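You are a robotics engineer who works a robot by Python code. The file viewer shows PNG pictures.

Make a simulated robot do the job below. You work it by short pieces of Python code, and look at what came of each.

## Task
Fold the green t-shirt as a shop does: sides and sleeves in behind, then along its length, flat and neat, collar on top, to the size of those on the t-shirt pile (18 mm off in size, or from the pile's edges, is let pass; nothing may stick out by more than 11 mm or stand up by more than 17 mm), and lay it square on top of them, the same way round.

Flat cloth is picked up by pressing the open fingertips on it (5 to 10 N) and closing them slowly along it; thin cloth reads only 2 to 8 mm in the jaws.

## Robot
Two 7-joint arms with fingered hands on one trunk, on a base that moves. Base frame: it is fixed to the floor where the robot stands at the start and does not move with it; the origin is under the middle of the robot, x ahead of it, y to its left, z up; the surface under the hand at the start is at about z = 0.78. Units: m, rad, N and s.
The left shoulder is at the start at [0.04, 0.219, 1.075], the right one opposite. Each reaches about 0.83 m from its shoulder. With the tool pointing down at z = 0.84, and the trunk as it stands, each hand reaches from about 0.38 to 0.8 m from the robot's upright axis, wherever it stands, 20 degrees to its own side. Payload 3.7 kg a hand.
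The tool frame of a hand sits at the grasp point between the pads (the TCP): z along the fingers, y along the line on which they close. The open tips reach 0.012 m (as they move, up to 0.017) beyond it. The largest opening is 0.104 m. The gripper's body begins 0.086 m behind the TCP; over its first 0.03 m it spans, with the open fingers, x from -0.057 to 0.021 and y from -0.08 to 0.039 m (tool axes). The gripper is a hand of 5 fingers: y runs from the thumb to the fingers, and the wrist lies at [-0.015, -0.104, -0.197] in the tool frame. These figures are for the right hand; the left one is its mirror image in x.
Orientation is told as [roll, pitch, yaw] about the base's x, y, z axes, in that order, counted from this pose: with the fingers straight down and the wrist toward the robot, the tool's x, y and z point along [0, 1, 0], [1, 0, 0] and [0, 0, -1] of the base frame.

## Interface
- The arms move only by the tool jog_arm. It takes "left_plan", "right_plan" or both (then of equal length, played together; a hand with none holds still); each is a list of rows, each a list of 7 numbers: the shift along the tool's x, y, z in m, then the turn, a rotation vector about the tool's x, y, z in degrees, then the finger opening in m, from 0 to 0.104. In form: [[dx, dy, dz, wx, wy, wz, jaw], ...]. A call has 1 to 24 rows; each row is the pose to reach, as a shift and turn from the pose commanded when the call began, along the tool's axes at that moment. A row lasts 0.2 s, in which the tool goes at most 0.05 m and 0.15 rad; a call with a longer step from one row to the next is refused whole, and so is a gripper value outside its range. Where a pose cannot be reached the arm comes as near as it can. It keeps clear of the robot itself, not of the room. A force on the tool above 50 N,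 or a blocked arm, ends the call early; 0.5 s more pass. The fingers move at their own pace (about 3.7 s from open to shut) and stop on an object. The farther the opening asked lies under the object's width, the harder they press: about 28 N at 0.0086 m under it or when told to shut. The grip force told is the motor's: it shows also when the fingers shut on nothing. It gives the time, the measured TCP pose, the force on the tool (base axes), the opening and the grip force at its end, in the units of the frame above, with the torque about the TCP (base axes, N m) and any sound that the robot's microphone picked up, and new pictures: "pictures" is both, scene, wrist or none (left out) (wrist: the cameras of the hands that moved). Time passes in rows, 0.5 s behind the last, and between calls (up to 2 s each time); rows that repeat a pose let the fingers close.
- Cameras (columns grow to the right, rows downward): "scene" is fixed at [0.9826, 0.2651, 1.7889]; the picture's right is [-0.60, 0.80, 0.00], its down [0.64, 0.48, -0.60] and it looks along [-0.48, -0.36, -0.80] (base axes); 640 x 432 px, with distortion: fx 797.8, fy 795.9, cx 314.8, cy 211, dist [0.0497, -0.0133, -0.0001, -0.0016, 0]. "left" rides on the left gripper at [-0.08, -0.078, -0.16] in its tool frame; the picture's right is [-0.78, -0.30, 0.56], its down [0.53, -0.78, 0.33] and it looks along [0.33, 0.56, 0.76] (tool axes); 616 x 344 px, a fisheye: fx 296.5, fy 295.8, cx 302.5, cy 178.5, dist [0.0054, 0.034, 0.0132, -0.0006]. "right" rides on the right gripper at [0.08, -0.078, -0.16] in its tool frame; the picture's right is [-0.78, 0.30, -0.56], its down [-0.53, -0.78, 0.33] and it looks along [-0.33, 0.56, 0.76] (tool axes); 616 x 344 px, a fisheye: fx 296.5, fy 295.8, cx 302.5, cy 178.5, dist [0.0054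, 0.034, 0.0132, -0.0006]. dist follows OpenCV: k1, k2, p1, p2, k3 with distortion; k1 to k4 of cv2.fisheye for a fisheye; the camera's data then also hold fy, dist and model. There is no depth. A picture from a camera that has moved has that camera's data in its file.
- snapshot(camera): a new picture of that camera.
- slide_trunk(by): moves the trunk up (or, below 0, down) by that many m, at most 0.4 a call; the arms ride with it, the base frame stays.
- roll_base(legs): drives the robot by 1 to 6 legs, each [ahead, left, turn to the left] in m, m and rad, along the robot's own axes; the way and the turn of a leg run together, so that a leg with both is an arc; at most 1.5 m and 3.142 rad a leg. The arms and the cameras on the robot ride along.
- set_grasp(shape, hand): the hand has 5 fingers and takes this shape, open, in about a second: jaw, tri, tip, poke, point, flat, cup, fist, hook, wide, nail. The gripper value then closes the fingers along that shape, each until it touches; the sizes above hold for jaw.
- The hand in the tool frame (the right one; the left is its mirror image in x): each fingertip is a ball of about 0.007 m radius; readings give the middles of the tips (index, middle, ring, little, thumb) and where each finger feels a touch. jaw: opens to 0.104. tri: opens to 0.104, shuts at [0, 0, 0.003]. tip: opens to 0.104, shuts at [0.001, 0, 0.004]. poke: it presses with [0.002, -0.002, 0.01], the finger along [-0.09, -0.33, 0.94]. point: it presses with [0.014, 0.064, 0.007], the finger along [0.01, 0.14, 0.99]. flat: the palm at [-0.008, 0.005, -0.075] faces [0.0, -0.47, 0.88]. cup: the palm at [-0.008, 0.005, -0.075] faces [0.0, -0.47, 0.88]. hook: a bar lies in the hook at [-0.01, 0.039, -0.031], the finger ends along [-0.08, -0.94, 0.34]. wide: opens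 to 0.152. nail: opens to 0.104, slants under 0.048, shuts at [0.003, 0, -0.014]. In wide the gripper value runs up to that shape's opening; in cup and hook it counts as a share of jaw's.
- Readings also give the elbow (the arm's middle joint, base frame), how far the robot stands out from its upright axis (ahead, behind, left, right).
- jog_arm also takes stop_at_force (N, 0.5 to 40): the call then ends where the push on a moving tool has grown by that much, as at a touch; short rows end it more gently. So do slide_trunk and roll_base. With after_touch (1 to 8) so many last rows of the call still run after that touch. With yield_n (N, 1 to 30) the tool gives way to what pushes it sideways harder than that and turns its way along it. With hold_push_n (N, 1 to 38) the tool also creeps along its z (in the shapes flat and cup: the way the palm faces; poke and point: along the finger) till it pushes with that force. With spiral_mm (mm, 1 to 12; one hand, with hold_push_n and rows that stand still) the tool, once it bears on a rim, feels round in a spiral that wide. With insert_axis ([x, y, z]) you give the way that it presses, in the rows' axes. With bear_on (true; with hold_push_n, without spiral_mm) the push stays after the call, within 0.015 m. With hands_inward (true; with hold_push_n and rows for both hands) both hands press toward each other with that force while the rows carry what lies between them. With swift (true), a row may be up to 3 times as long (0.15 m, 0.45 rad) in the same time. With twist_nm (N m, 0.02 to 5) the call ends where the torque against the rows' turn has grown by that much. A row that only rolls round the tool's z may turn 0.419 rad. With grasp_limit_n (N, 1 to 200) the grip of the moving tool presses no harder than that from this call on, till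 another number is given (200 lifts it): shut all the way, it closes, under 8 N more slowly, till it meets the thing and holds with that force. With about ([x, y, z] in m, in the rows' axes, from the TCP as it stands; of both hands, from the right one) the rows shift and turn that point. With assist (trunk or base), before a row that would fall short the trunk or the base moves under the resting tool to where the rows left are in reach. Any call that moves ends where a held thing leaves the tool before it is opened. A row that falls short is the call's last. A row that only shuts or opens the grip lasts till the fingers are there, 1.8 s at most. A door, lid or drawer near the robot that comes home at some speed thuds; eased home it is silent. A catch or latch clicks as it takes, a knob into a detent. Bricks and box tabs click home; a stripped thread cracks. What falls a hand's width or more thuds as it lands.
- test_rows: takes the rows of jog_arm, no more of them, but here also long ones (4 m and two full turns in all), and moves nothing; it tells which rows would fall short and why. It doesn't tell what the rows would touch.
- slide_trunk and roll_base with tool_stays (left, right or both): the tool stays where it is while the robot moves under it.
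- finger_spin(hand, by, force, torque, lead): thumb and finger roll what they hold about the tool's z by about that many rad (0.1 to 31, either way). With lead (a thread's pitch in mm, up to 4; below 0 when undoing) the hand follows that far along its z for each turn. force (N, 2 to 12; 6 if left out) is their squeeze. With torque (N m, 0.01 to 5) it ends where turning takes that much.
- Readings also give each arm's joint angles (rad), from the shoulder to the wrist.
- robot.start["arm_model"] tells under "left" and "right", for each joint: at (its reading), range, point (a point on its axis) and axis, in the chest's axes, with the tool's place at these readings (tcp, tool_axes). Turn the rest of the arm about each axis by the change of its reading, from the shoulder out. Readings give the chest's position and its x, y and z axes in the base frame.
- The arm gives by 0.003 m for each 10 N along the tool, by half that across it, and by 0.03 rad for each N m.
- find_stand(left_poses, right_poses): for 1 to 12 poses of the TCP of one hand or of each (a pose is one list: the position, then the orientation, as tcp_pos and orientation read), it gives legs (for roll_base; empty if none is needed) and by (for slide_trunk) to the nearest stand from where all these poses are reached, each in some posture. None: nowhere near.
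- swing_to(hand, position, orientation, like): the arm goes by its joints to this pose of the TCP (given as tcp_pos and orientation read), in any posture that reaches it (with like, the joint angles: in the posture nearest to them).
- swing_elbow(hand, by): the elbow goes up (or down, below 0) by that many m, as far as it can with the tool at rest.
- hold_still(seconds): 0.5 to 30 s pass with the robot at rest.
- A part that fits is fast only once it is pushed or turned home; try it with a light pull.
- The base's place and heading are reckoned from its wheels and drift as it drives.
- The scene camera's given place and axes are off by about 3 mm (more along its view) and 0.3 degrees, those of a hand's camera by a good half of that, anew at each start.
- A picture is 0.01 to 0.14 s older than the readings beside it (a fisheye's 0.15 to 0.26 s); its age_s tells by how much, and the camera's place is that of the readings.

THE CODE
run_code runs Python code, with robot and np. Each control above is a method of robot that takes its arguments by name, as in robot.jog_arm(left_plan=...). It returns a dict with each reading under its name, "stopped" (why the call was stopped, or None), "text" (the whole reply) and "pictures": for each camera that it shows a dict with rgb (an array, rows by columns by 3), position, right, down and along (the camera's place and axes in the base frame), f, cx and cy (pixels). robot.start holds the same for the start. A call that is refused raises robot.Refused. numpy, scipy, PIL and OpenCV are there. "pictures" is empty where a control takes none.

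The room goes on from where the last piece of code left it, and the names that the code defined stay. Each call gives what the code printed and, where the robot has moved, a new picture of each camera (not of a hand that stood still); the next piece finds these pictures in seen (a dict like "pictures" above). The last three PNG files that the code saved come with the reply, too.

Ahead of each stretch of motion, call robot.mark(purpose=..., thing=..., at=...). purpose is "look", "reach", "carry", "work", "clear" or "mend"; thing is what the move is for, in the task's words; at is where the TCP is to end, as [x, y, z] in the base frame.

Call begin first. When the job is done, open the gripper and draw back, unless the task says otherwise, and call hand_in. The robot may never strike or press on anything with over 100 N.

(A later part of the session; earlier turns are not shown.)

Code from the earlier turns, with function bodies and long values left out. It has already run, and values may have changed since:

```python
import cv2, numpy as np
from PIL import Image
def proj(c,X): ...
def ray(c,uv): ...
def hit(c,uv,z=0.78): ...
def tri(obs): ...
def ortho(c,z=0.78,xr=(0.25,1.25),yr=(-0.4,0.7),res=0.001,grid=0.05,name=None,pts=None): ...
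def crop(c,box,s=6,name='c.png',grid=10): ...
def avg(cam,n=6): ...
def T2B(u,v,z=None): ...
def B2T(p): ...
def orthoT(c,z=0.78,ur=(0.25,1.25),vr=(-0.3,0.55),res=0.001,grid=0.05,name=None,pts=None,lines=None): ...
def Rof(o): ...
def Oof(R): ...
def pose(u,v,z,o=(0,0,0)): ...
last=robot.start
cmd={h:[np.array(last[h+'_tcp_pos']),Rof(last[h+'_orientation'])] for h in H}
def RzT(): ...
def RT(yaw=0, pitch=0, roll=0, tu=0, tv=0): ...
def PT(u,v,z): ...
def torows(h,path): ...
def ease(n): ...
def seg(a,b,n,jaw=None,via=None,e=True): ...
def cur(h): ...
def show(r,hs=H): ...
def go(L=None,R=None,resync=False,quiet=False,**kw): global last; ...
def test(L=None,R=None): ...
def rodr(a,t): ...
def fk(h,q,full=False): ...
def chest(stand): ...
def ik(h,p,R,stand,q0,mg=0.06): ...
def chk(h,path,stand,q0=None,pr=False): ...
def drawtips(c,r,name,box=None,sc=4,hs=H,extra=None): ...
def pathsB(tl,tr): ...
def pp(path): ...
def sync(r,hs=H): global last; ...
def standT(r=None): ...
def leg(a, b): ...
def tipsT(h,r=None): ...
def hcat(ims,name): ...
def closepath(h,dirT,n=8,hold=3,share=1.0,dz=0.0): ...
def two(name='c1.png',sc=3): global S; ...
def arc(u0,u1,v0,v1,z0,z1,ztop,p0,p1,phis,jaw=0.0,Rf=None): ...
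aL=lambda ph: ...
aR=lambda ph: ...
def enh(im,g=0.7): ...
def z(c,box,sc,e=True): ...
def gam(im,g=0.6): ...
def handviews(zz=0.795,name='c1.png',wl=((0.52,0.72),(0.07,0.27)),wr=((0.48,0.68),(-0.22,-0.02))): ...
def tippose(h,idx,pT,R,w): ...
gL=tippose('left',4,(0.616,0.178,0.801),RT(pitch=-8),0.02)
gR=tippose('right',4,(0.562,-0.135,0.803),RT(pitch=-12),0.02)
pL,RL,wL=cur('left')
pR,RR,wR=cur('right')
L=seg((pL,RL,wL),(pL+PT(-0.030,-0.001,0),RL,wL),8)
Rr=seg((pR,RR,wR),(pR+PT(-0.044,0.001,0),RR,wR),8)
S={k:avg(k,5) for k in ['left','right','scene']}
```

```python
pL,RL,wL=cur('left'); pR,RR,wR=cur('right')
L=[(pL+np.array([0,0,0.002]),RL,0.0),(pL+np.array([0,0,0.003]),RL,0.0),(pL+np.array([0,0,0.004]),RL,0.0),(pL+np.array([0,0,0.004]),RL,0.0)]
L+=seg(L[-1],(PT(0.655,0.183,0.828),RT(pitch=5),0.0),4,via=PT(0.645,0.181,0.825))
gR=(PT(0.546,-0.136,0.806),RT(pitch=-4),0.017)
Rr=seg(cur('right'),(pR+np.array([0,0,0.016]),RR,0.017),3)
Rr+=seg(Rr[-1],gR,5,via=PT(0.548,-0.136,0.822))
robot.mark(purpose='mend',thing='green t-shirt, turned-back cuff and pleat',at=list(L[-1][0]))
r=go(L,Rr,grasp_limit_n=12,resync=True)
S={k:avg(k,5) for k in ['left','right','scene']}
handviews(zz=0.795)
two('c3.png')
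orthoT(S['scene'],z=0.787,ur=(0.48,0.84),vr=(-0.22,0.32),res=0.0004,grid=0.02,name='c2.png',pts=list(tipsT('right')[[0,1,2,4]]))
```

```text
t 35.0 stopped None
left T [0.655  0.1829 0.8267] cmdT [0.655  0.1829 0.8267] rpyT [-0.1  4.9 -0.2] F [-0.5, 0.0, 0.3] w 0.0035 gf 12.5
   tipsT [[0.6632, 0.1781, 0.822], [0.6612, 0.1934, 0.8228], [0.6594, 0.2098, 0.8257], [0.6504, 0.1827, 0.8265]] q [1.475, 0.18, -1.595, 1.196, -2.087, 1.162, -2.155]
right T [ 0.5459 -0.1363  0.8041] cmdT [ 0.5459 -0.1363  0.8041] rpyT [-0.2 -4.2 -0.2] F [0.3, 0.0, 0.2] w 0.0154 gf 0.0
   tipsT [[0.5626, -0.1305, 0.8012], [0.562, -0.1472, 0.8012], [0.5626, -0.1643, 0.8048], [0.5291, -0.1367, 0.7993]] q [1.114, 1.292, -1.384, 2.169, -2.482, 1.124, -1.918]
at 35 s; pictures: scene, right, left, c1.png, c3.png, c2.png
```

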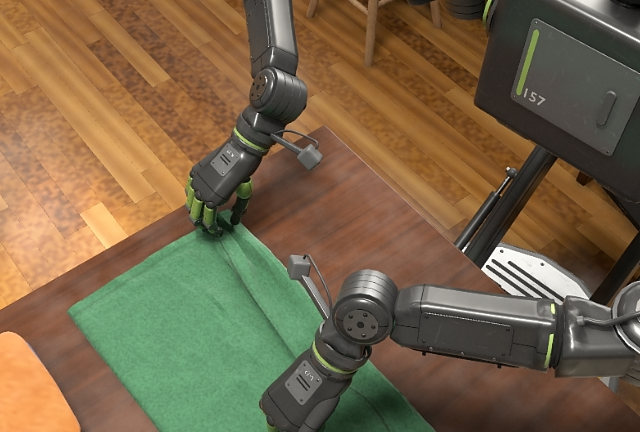

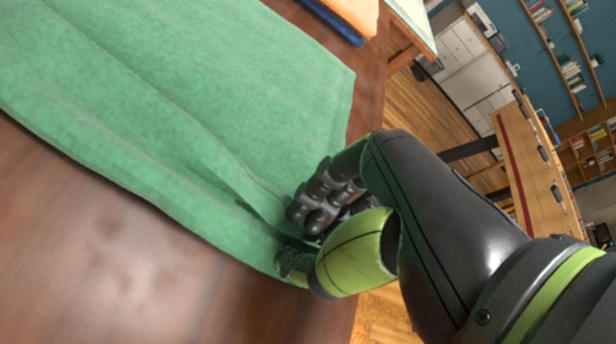

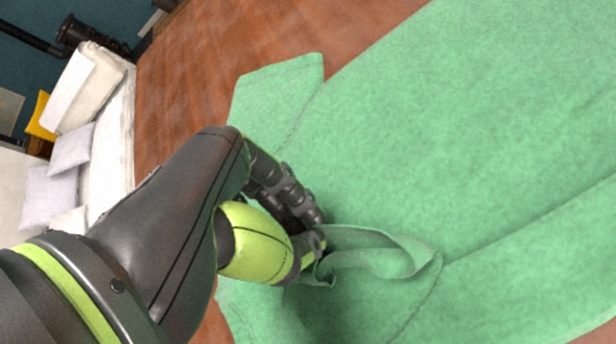

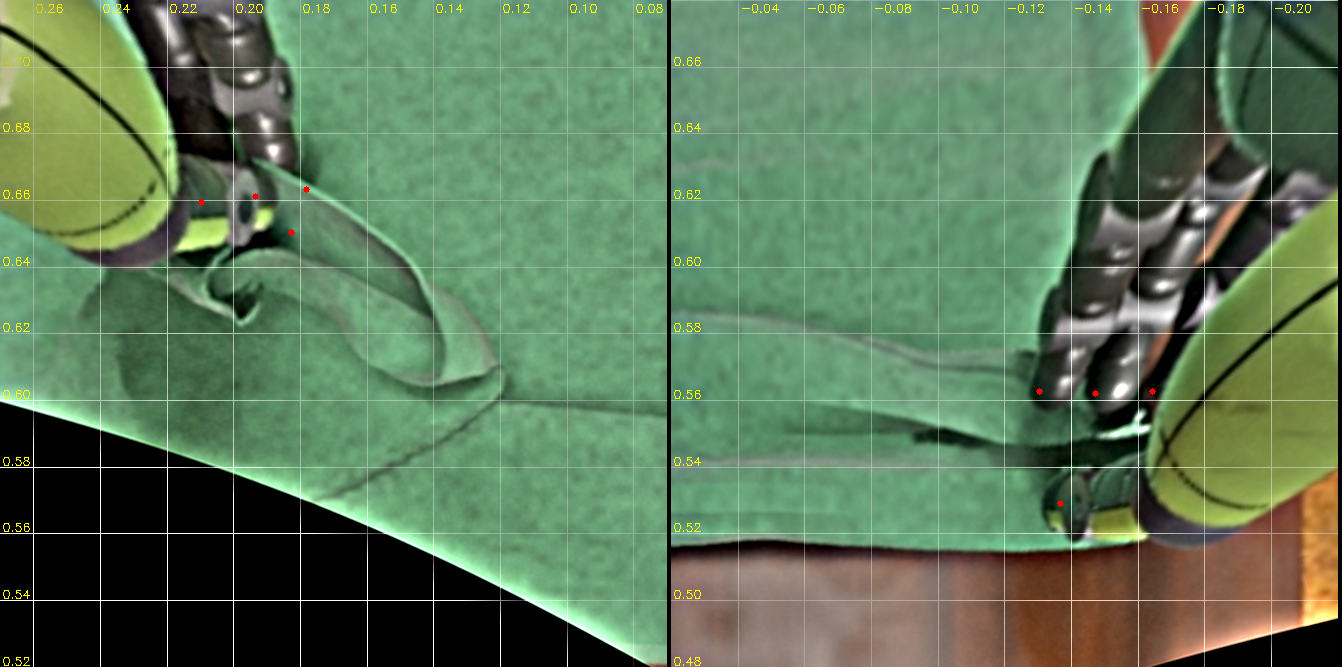

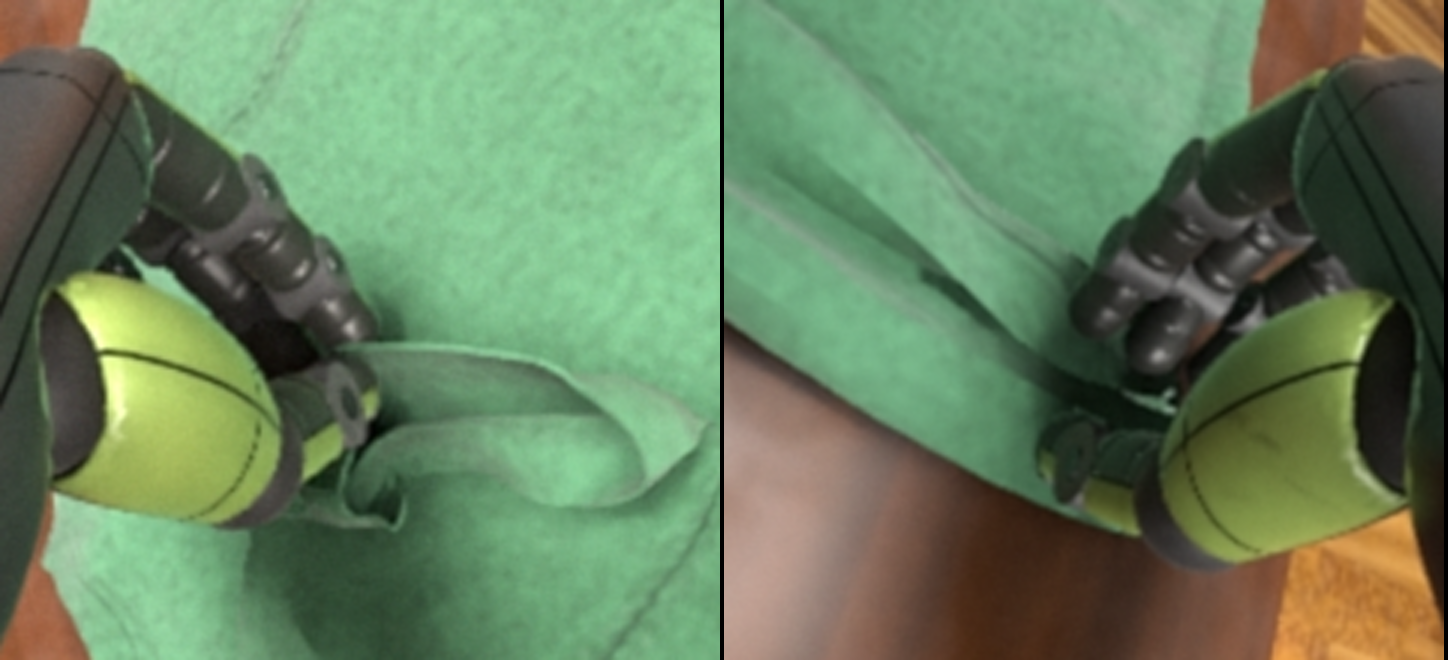

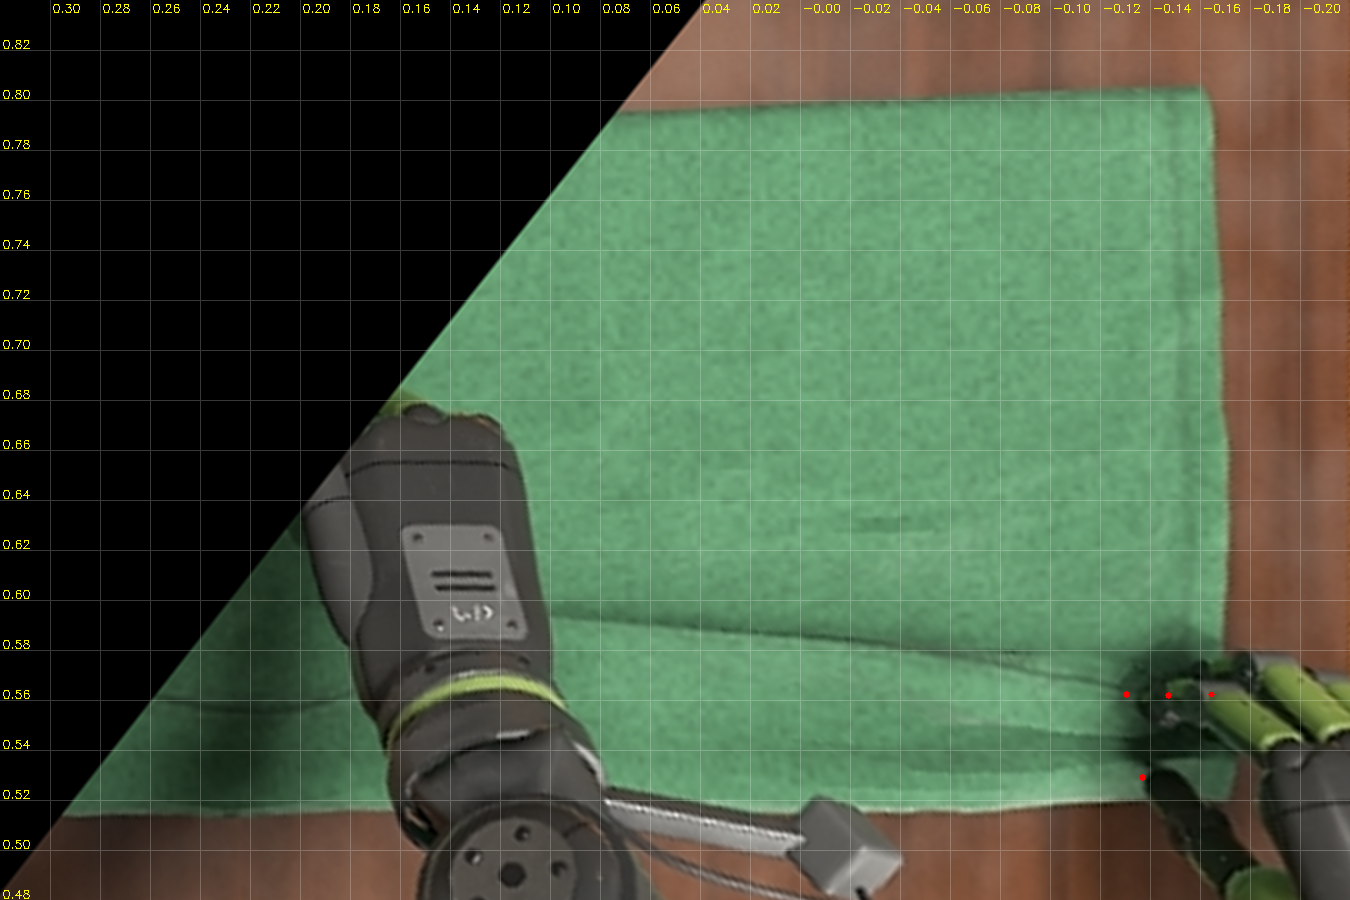

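```python
L=seg(cur('left'),(PT(0.678,0.185,0.802),RT(pitch=15),0.0),5,via=PT(0.672,0.184,0.82))
Rr=seg(cur('right'),(PT(0.5455,-0.136,0.799),RT(pitch=-3),0.017),5)
r=go(L,Rr,resync=True)
r=go(None,[cur('right')]*4,hold_push_n=4); print(r['right_wrist_torque'])
S={k:avg(k,5) for k in ['left','right','scene']}
handviews(zz=0.792)
two('c3.png')
```

```text
t 36.9 stopped None
left T [0.6785 0.1841 0.8016] cmdT [0.6785 0.1841 0.8016] rpyT [ 0.1 14.6 -0.2] F [-0.3, 0.1, 0.0] w 0.0028 gf 12.0
   tipsT [[0.6855, 0.1785, 0.7957], [0.684, 0.1946, 0.7968], [0.6818, 0.2108, 0.801], [0.6749, 0.1838, 0.8015]] q [1.438, -0.019, -1.55, 0.719, -1.897, 1.18, -2.491]
right T [ 0.5449 -0.1356  0.7994] cmdT [ 0.5449 -0.1356  0.7994] rpyT [-0.3 -3.  -0.1] F [0.4, -0.2, 1.0] w 0.0157 gf 0.0
   tipsT [[0.56, -0.1297, 0.7963], [0.5609, -0.1464, 0.7962], [0.5616, -0.1635, 0.7998], [0.528, -0.1359, 0.7949]] q [1.11, 1.281, -1.386, 2.155, -2.464, 1.129, -1.929]
t 38.2 stopped None
left T [0.6784 0.1843 0.8018] cmdT [0.6785 0.1841 0.8016] rpyT [ 0.1 14.5 -0.2] F [-0.3, 0.1, 0.0] w 0.0028 gf 12.2
   tipsT [[0.6854, 0.1788, 0.7959], [0.6839, 0.1949, 0.797], [0.6817, 0.2111, 0.8012], [0.6749, 0.1841, 0.8017]] q [1.438, -0.019, -1.552, 0.719, -1.899, 1.178, -2.489]
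right T [ 0.545  -0.1356  0.7984] cmdT [ 0.545  -0.1356  0.7984] rpyT [-0.3 -3.2 -0.1] F [0.1, -0.6, 4.0] w 0.0154 gf 0.1
   tipsT [[0.56, -0.1299, 0.7947], [0.5602, -0.147, 0.7951], [0.5617, -0.1636, 0.7989], [0.5286, -0.1358, 0.7945]] q [1.107, 1.281, -1.386, 2.154, -2.471, 1.124, -1.925]
[0.01, -0.04, 0.03]
at 38 s; pictures: scene, right, left, c1.png, c3.png
```

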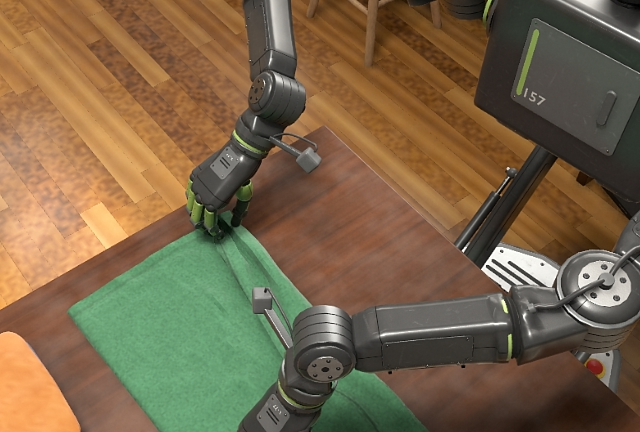

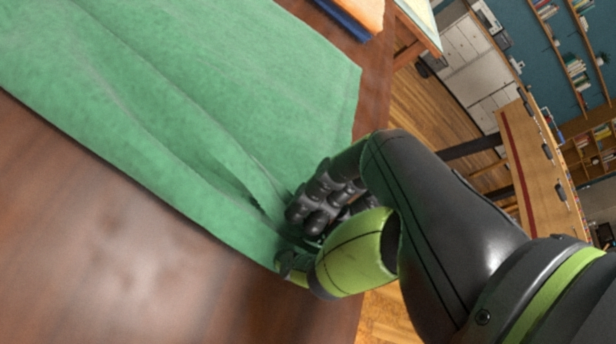

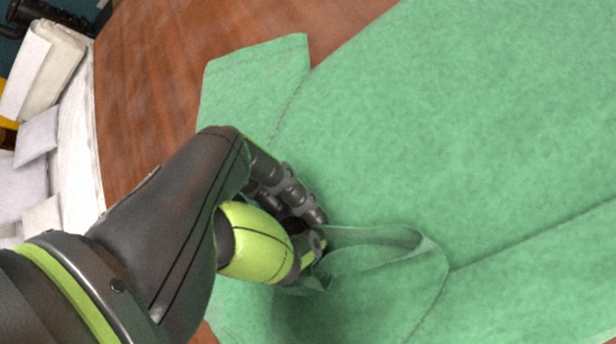

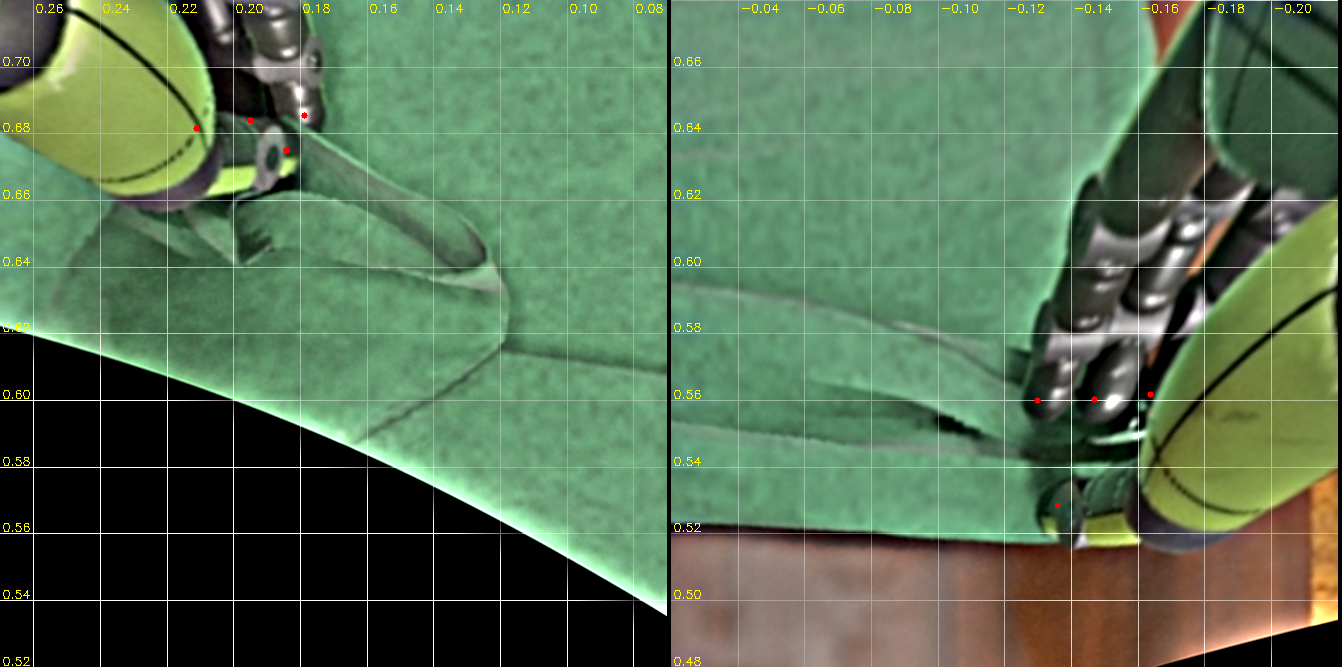

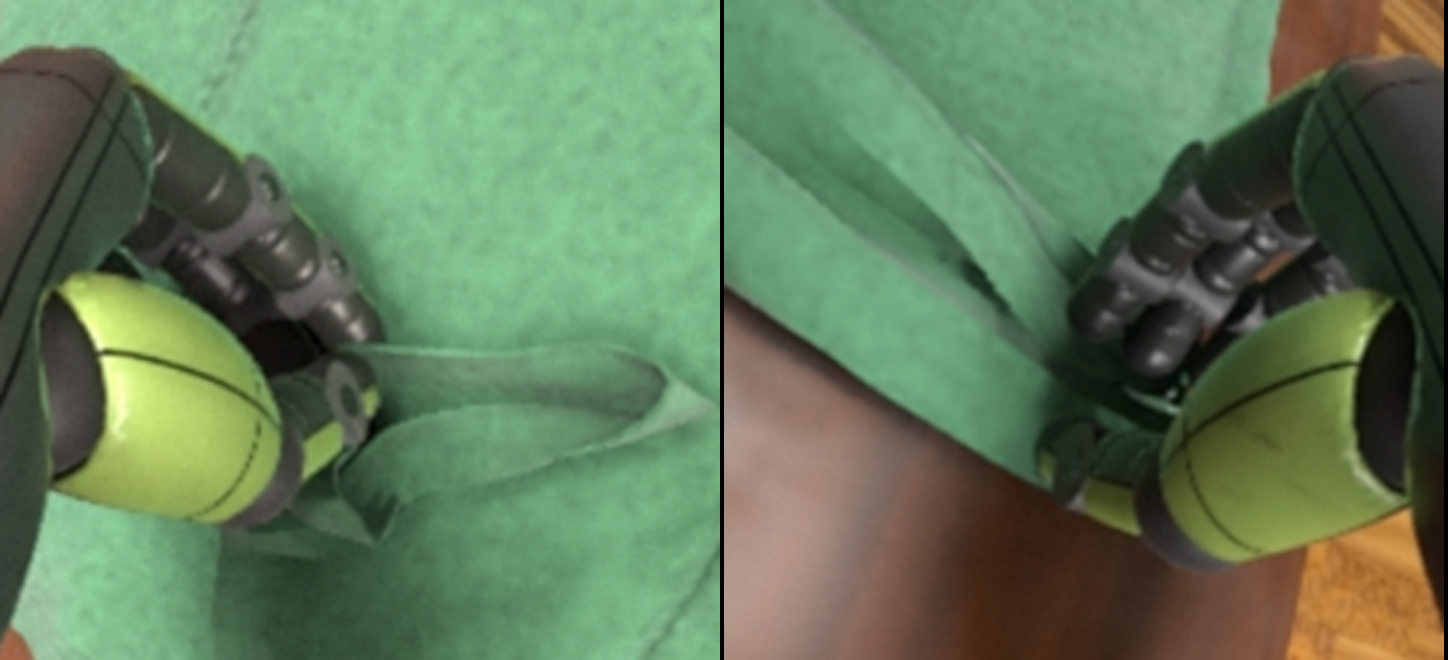

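```python
pR,RR,wR=cur('right')
Rr=[(pR,RT(pitch=-6),0.017)]
n=7
for i in range(1,n+1):
    t=i/n; Rr.append((pR+PT(0.0165*min(1,(i+0.5)/n),0,0),RT(pitch=-6+4*t),0.017+0.033*t))
r=go(None,Rr,hold_push_n=4); print(r['right_wrist_torque'])
S={k:avg(k,5) for k in ['left','right','scene']}
handviews(zz=0.79)
two('c3.png')
orthoT(S['scene'],z=0.787,ur=(0.48,0.84),vr=(-0.22,0.32),res=0.0004,grid=0.02,name='c2.png',pts=list(tipsT('right')[[0,1,2,4]]))
```

```text
t 40.3 stopped None
left T [0.6786 0.1843 0.8018] cmdT [0.6785 0.1841 0.8016] rpyT [ 0.1 14.5 -0.2] F [-0.4, -0.1, 0.1] w 0.0028 gf 11.9
   tipsT [[0.6857, 0.1788, 0.7959], [0.6841, 0.1949, 0.797], [0.6819, 0.2111, 0.8012], [0.6751, 0.184, 0.8017]] q [1.438, -0.017, -1.552, 0.721, -1.899, 1.178, -2.489]
right T [ 0.5614 -0.1357  0.7962] cmdT [ 0.5614 -0.1357  0.7962] rpyT [-0.4 -2.2 -0.2] F [0.2, -0.5, 2.5] w 0.0528 gf 3.9
   tipsT [[0.5942, -0.1298, 0.7934], [0.593, -0.1465, 0.7937], [0.5927, -0.1642, 0.7978], [0.5248, -0.1366, 0.7915]] q [1.121, 1.241, -1.379, 2.082, -2.431, 1.121, -1.972]
[0.05, 0.07, 0.04]
at 40 s; pictures: scene, right, c1.png, c3.png, c2.png
```

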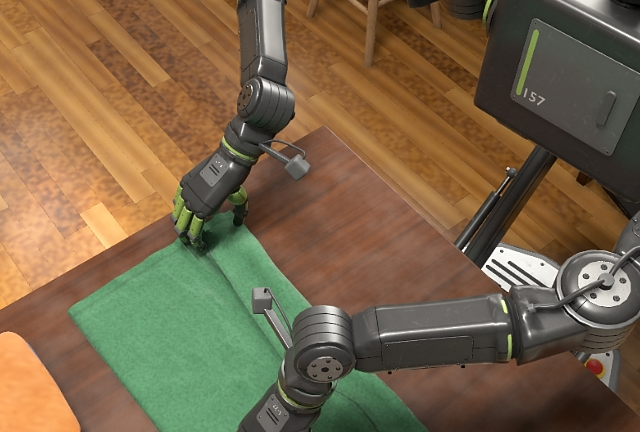

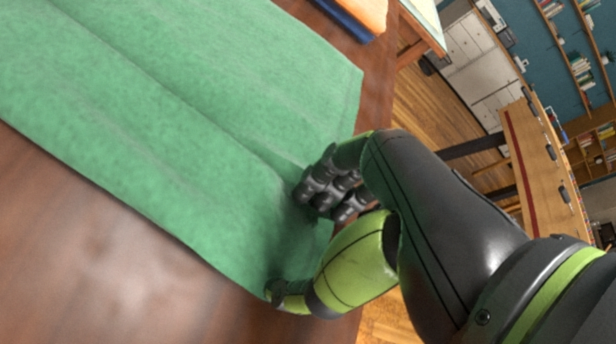

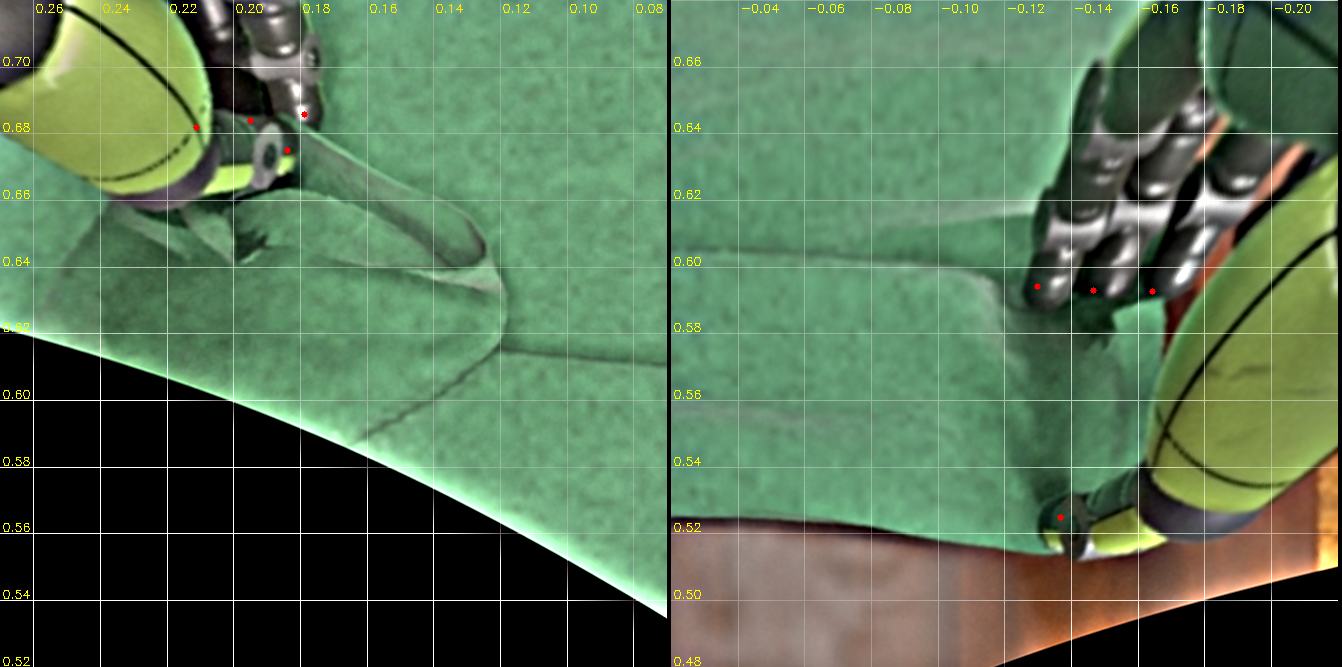

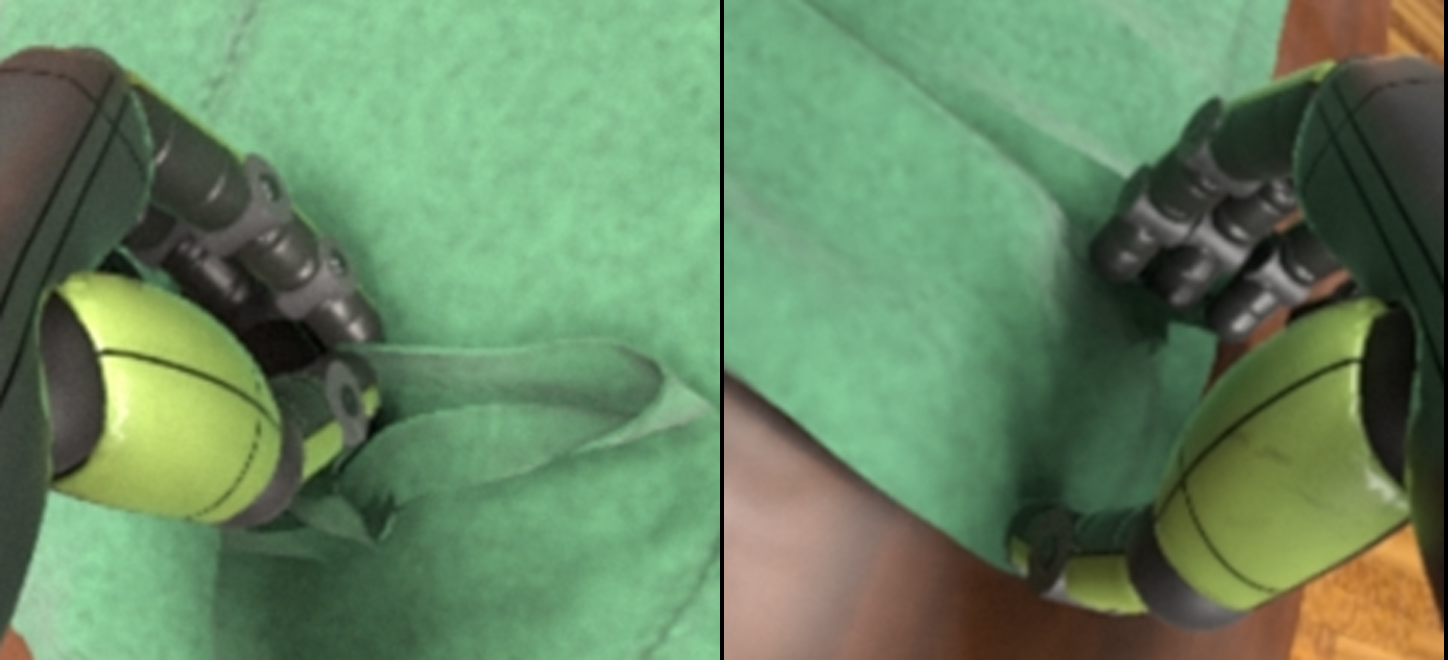

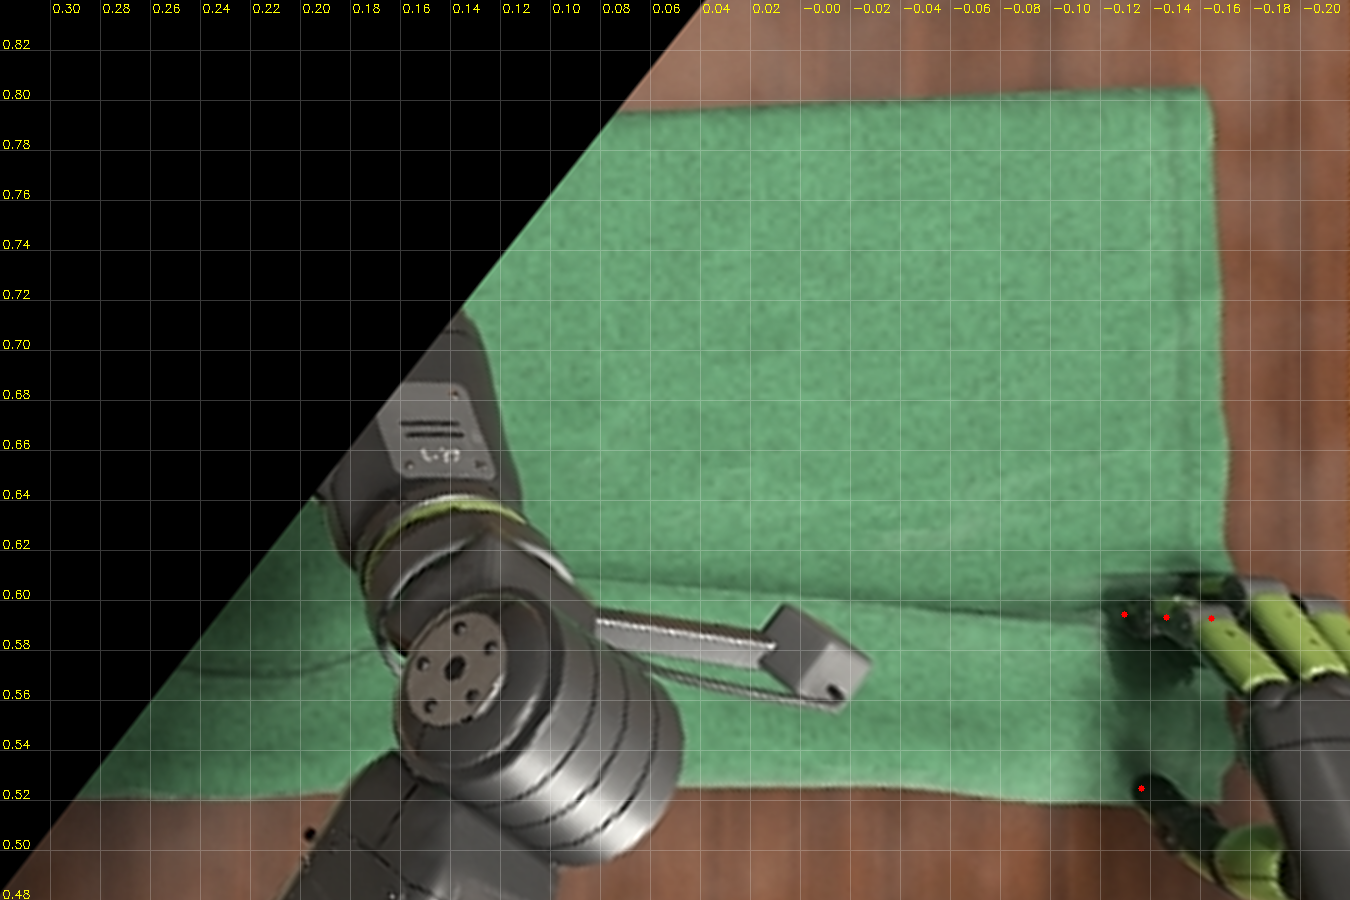

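```python
a=orthoT(S['left'],z=0.783,ur=(0.55,0.95),vr=(-0.05,0.40),res=0.0005,grid=0.02)
Image.fromarray(enh(a)).save('c1.png')
b=orthoT(S['right'],z=0.785,ur=(0.48,0.85),vr=(-0.2,0.25),res=0.0005,grid=0.02)
Image.fromarray(enh(b)).save('c2.png')
```

```text
at 40 s; pictures: c1.png, c2.png
```

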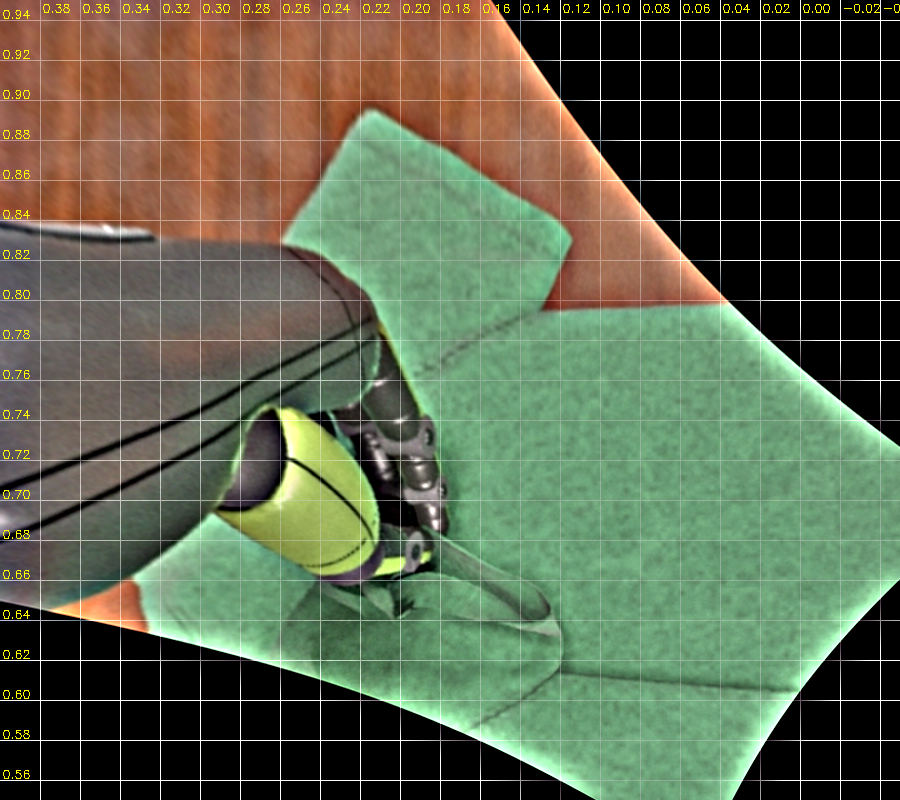

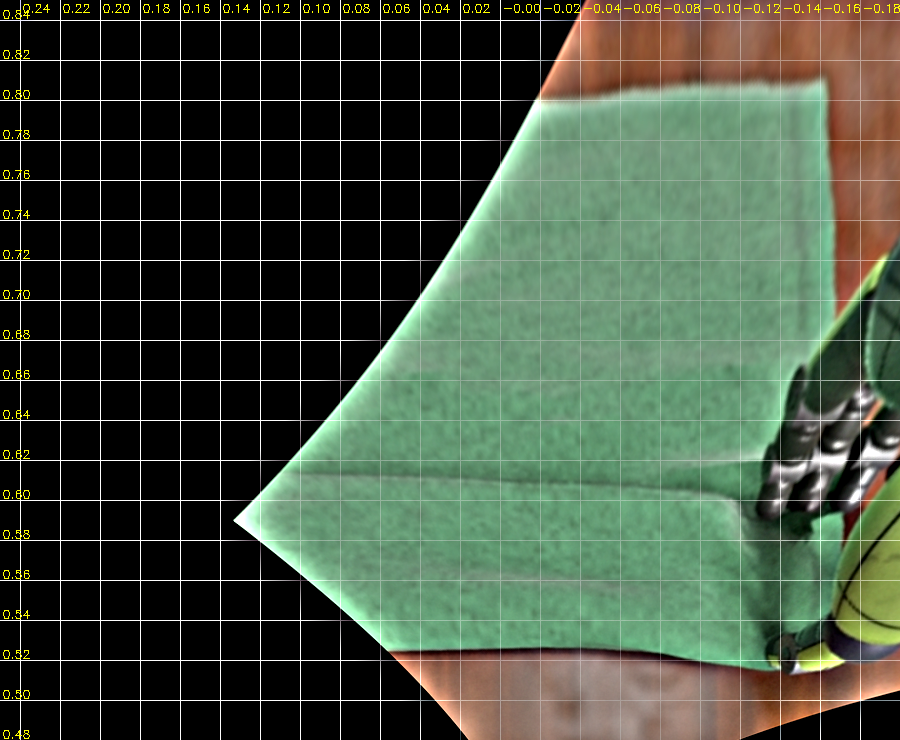

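```python
cmd['left'][0]=np.array(last['left_tcp_pos'])
up=[]
for ph in np.linspace(0,1,9)[1:]:
    a=np.radians(7+(94-7)*ph); rad=0.168*(1-ph)+0.126*ph-0.006*np.sin(np.pi*ph)
    up.append((PT(0.510-0.004*ph+rad*np.cos(a),0.184-0.010*ph,0.782+rad*np.sin(a)),RT(pitch=15-15*ph),0.0))
dn=[]
for ph in np.linspace(0,1,10)[1:]:
    a=np.radians(94+(9-94)*ph); rad=0.126*(1-ph)+0.140*ph-0.010*np.sin(np.pi*ph)
    dn.append((PT(0.506+rad*np.cos(a),0.174+0.010*ph,0.782+rad*np.sin(a)),RT(pitch=15*ph),0.0))
print(np.round([B2T(p[0]) for p in up+dn],3))
robot.mark(purpose='mend',thing='green t-shirt, near fold at the shoulder',at=list(dn[-1][0]))
r=go(up+dn,None,resync=True)
S={k:avg(k,5) for k in ['left','right','scene']}
a=orthoT(S['left'],z=0.785,ur=(0.5,0.92),vr=(-0.05,0.40),res=0.0005,grid=0.02,pts=list(tipsT('left')[[0,1,2,4]]))
Image.fromarray(enh(a)).save('c1.png')
orthoT(S['scene'],z=0.787,ur=(0.48,0.84),vr=(-0.22,0.32),res=0.0004,grid=0.02,name='c2.png')
```

```text
[[0.662 0.183 0.831]
 [0.643 0.182 0.856]
 [0.621 0.18  0.876]
 [0.598 0.179 0.891]
 [0.573 0.178 0.902]
 [0.547 0.176 0.908]
 [0.522 0.175 0.91 ]
 [0.497 0.174 0.908]
 [0.518 0.175 0.906]
 [0.538 0.176 0.901]
 [0.556 0.177 0.893]
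 [0.574 0.178 0.884]
 [0.591 0.18  0.872]
 [0.607 0.181 0.859]
 [0.621 0.182 0.843]
 [0.634 0.183 0.825]
 [0.644 0.184 0.804]]
t 44.2 stopped None
left T [0.6438 0.1842 0.8037] cmdT [0.6438 0.1842 0.8037] rpyT [ 0.3 14.6 -0.2] F [-1.0, 0.4, 0.3] w 0.0028 gf 12.0
   tipsT [[0.6508, 0.1787, 0.7978], [0.6493, 0.1948, 0.7989], [0.647, 0.211, 0.8032], [0.6402, 0.1839, 0.8036]] q [1.457, 0.11, -1.599, 1.021, -1.922, 1.216, -2.307]
right T [ 0.5617 -0.1358  0.7965] cmdT [ 0.5614 -0.1357  0.7962] rpyT [-0.4 -2.4 -0.2] F [0.8, -0.2, 2.1] w 0.0231 gf 0.8
   tipsT [[0.5812, -0.1299, 0.7936], [0.5791, -0.1467, 0.7929], [0.5751, -0.1645, 0.797], [0.5407, -0.1354, 0.7925]] q [1.119, 1.241, -1.379, 2.084, -2.433, 1.119, -1.97]
at 45 s; pictures: scene, right, left, c1.png, c2.png
```

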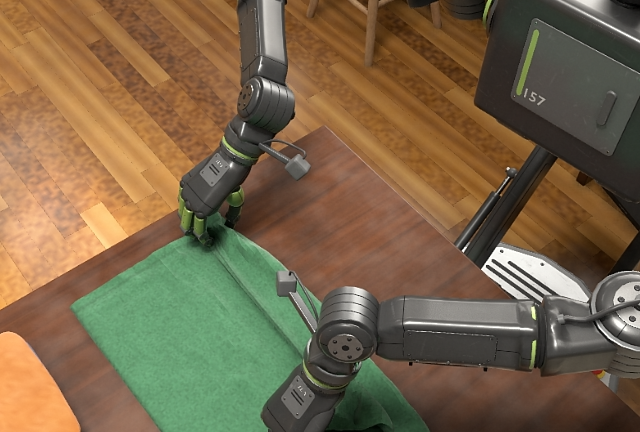

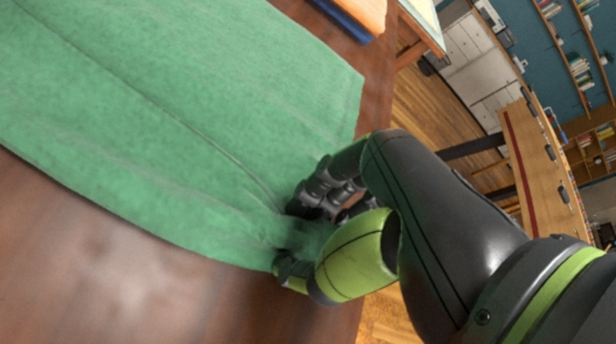

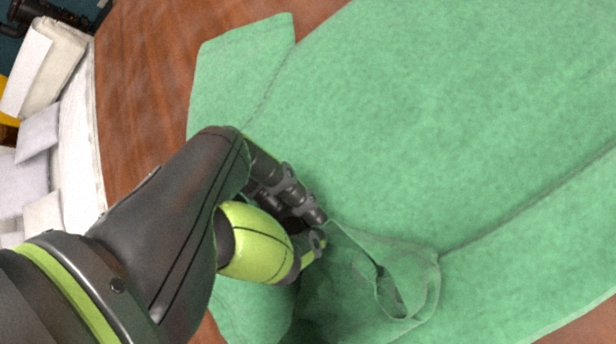

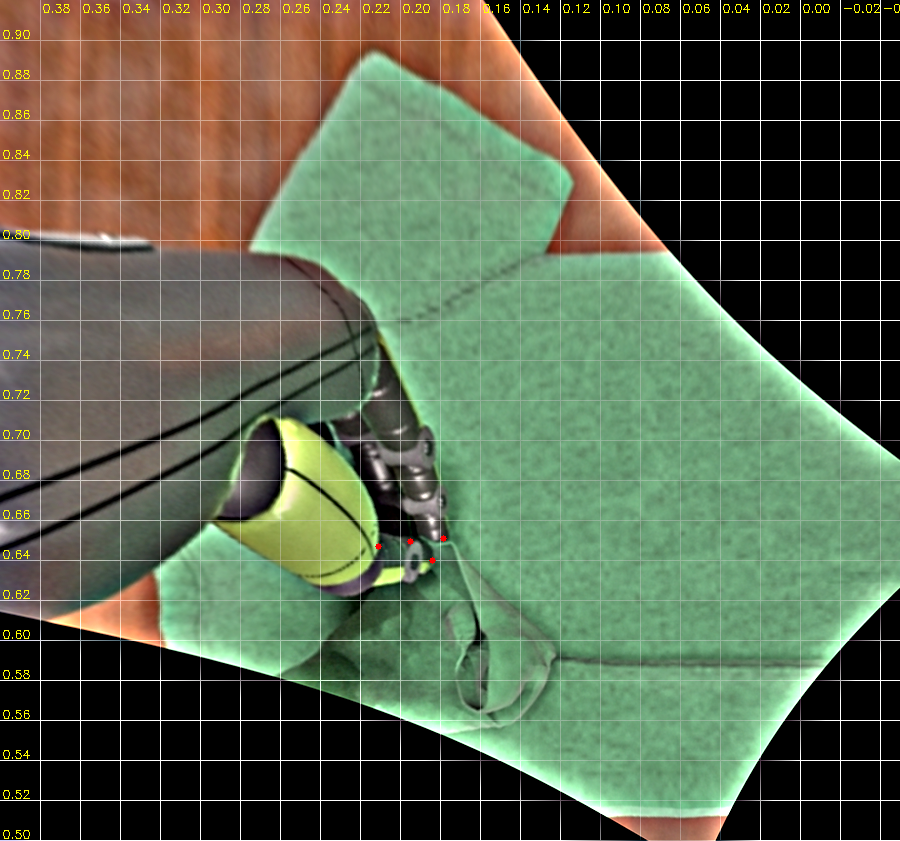

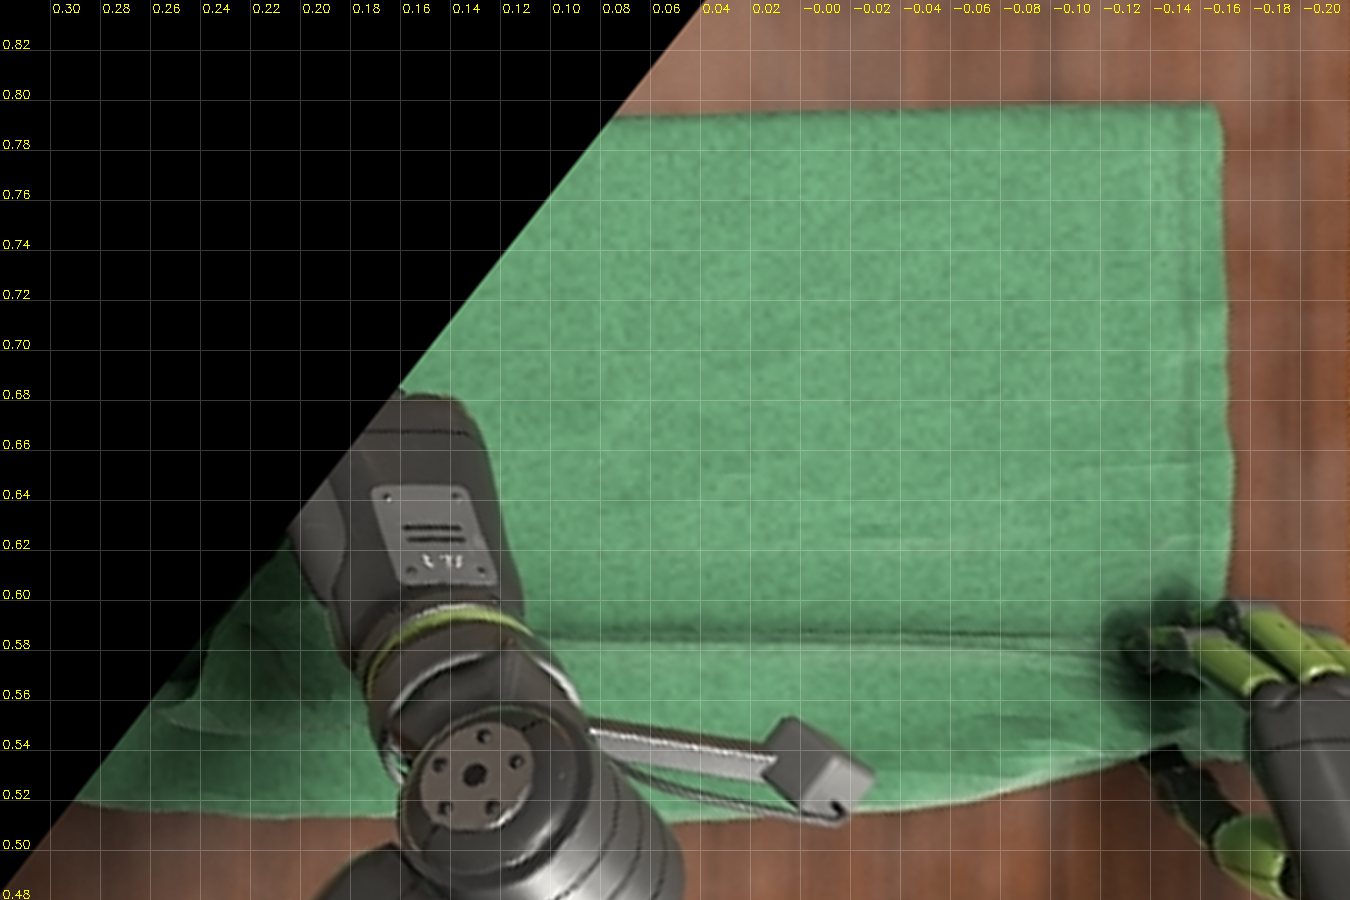

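```python
pR,RR,wR=cur('right')
Rr=[(pR+PT(-0.001*i/6,0,-0.0005),RR,0.024+0.034*i/6) for i in range(1,7)]
Rr+=[(Rr[-1][0],RR,0.060)]
Rr+=seg(Rr[-1],(PT(0.56,-0.136,0.87),RT(pitch=5),0.066),6)
L=seg(cur('left'),(PT(0.657,0.186,0.801),RT(pitch=20),0.0),3)
L+=[(PT(0.657+0.003*i,0.186,0.801+0.0015*i),RT(pitch=20),0.007*i) for i in range(1,4)]
L+=seg(L[-1],(PT(0.60,0.19,0.87),RT(pitch=10),0.021),7,via=PT(0.675,0.186,0.86))
robot.mark(purpose='mend',thing='green t-shirt, hem corner and sleeve end',at=list(L[-1][0]))
r=go(L,Rr,resync=True)
S={k:avg(k,5) for k in ['left','right','scene']}
handviews(zz=0.79,wl=((0.49,0.72),(0.08,0.31)),wr=((0.49,0.72),(-0.22,-0.02)))
orthoT(S['scene'],z=0.787,ur=(0.48,0.84),vr=(-0.22,0.32),res=0.0004,grid=0.02,name='c2.png')
```

```text
t 48.6 stopped None
left T [0.6    0.1909 0.8697] cmdT [0.6    0.1909 0.8697] rpyT [ 0.2 10.  -0.4] F [-0.6, 0.2, -0.2] w 0.0217 gf 0.1
   tipsT [[0.6171, 0.1851, 0.8624], [0.6175, 0.2014, 0.8626], [0.6188, 0.219, 0.8667], [0.5816, 0.1907, 0.8698]] q [1.576, 0.283, -1.588, 1.426, -1.955, 1.314, -2.091]
right T [ 0.5607 -0.1347  0.8694] cmdT [ 0.5607 -0.1347  0.8694] rpyT [-0.2  5.  -0.2] F [0.1, -0.2, -0.4] w 0.0648 gf 0.1
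   tipsT [[0.6001, -0.1294, 0.8635], [0.6004, -0.1459, 0.8623], [0.6004, -0.163, 0.8657], [0.5188, -0.1345, 0.8695]] q [1.29, 1.21, -1.267, 2.032, -2.089, 1.342, -2.162]
at 49 s; pictures: scene, right, left, c1.png, c2.png
```

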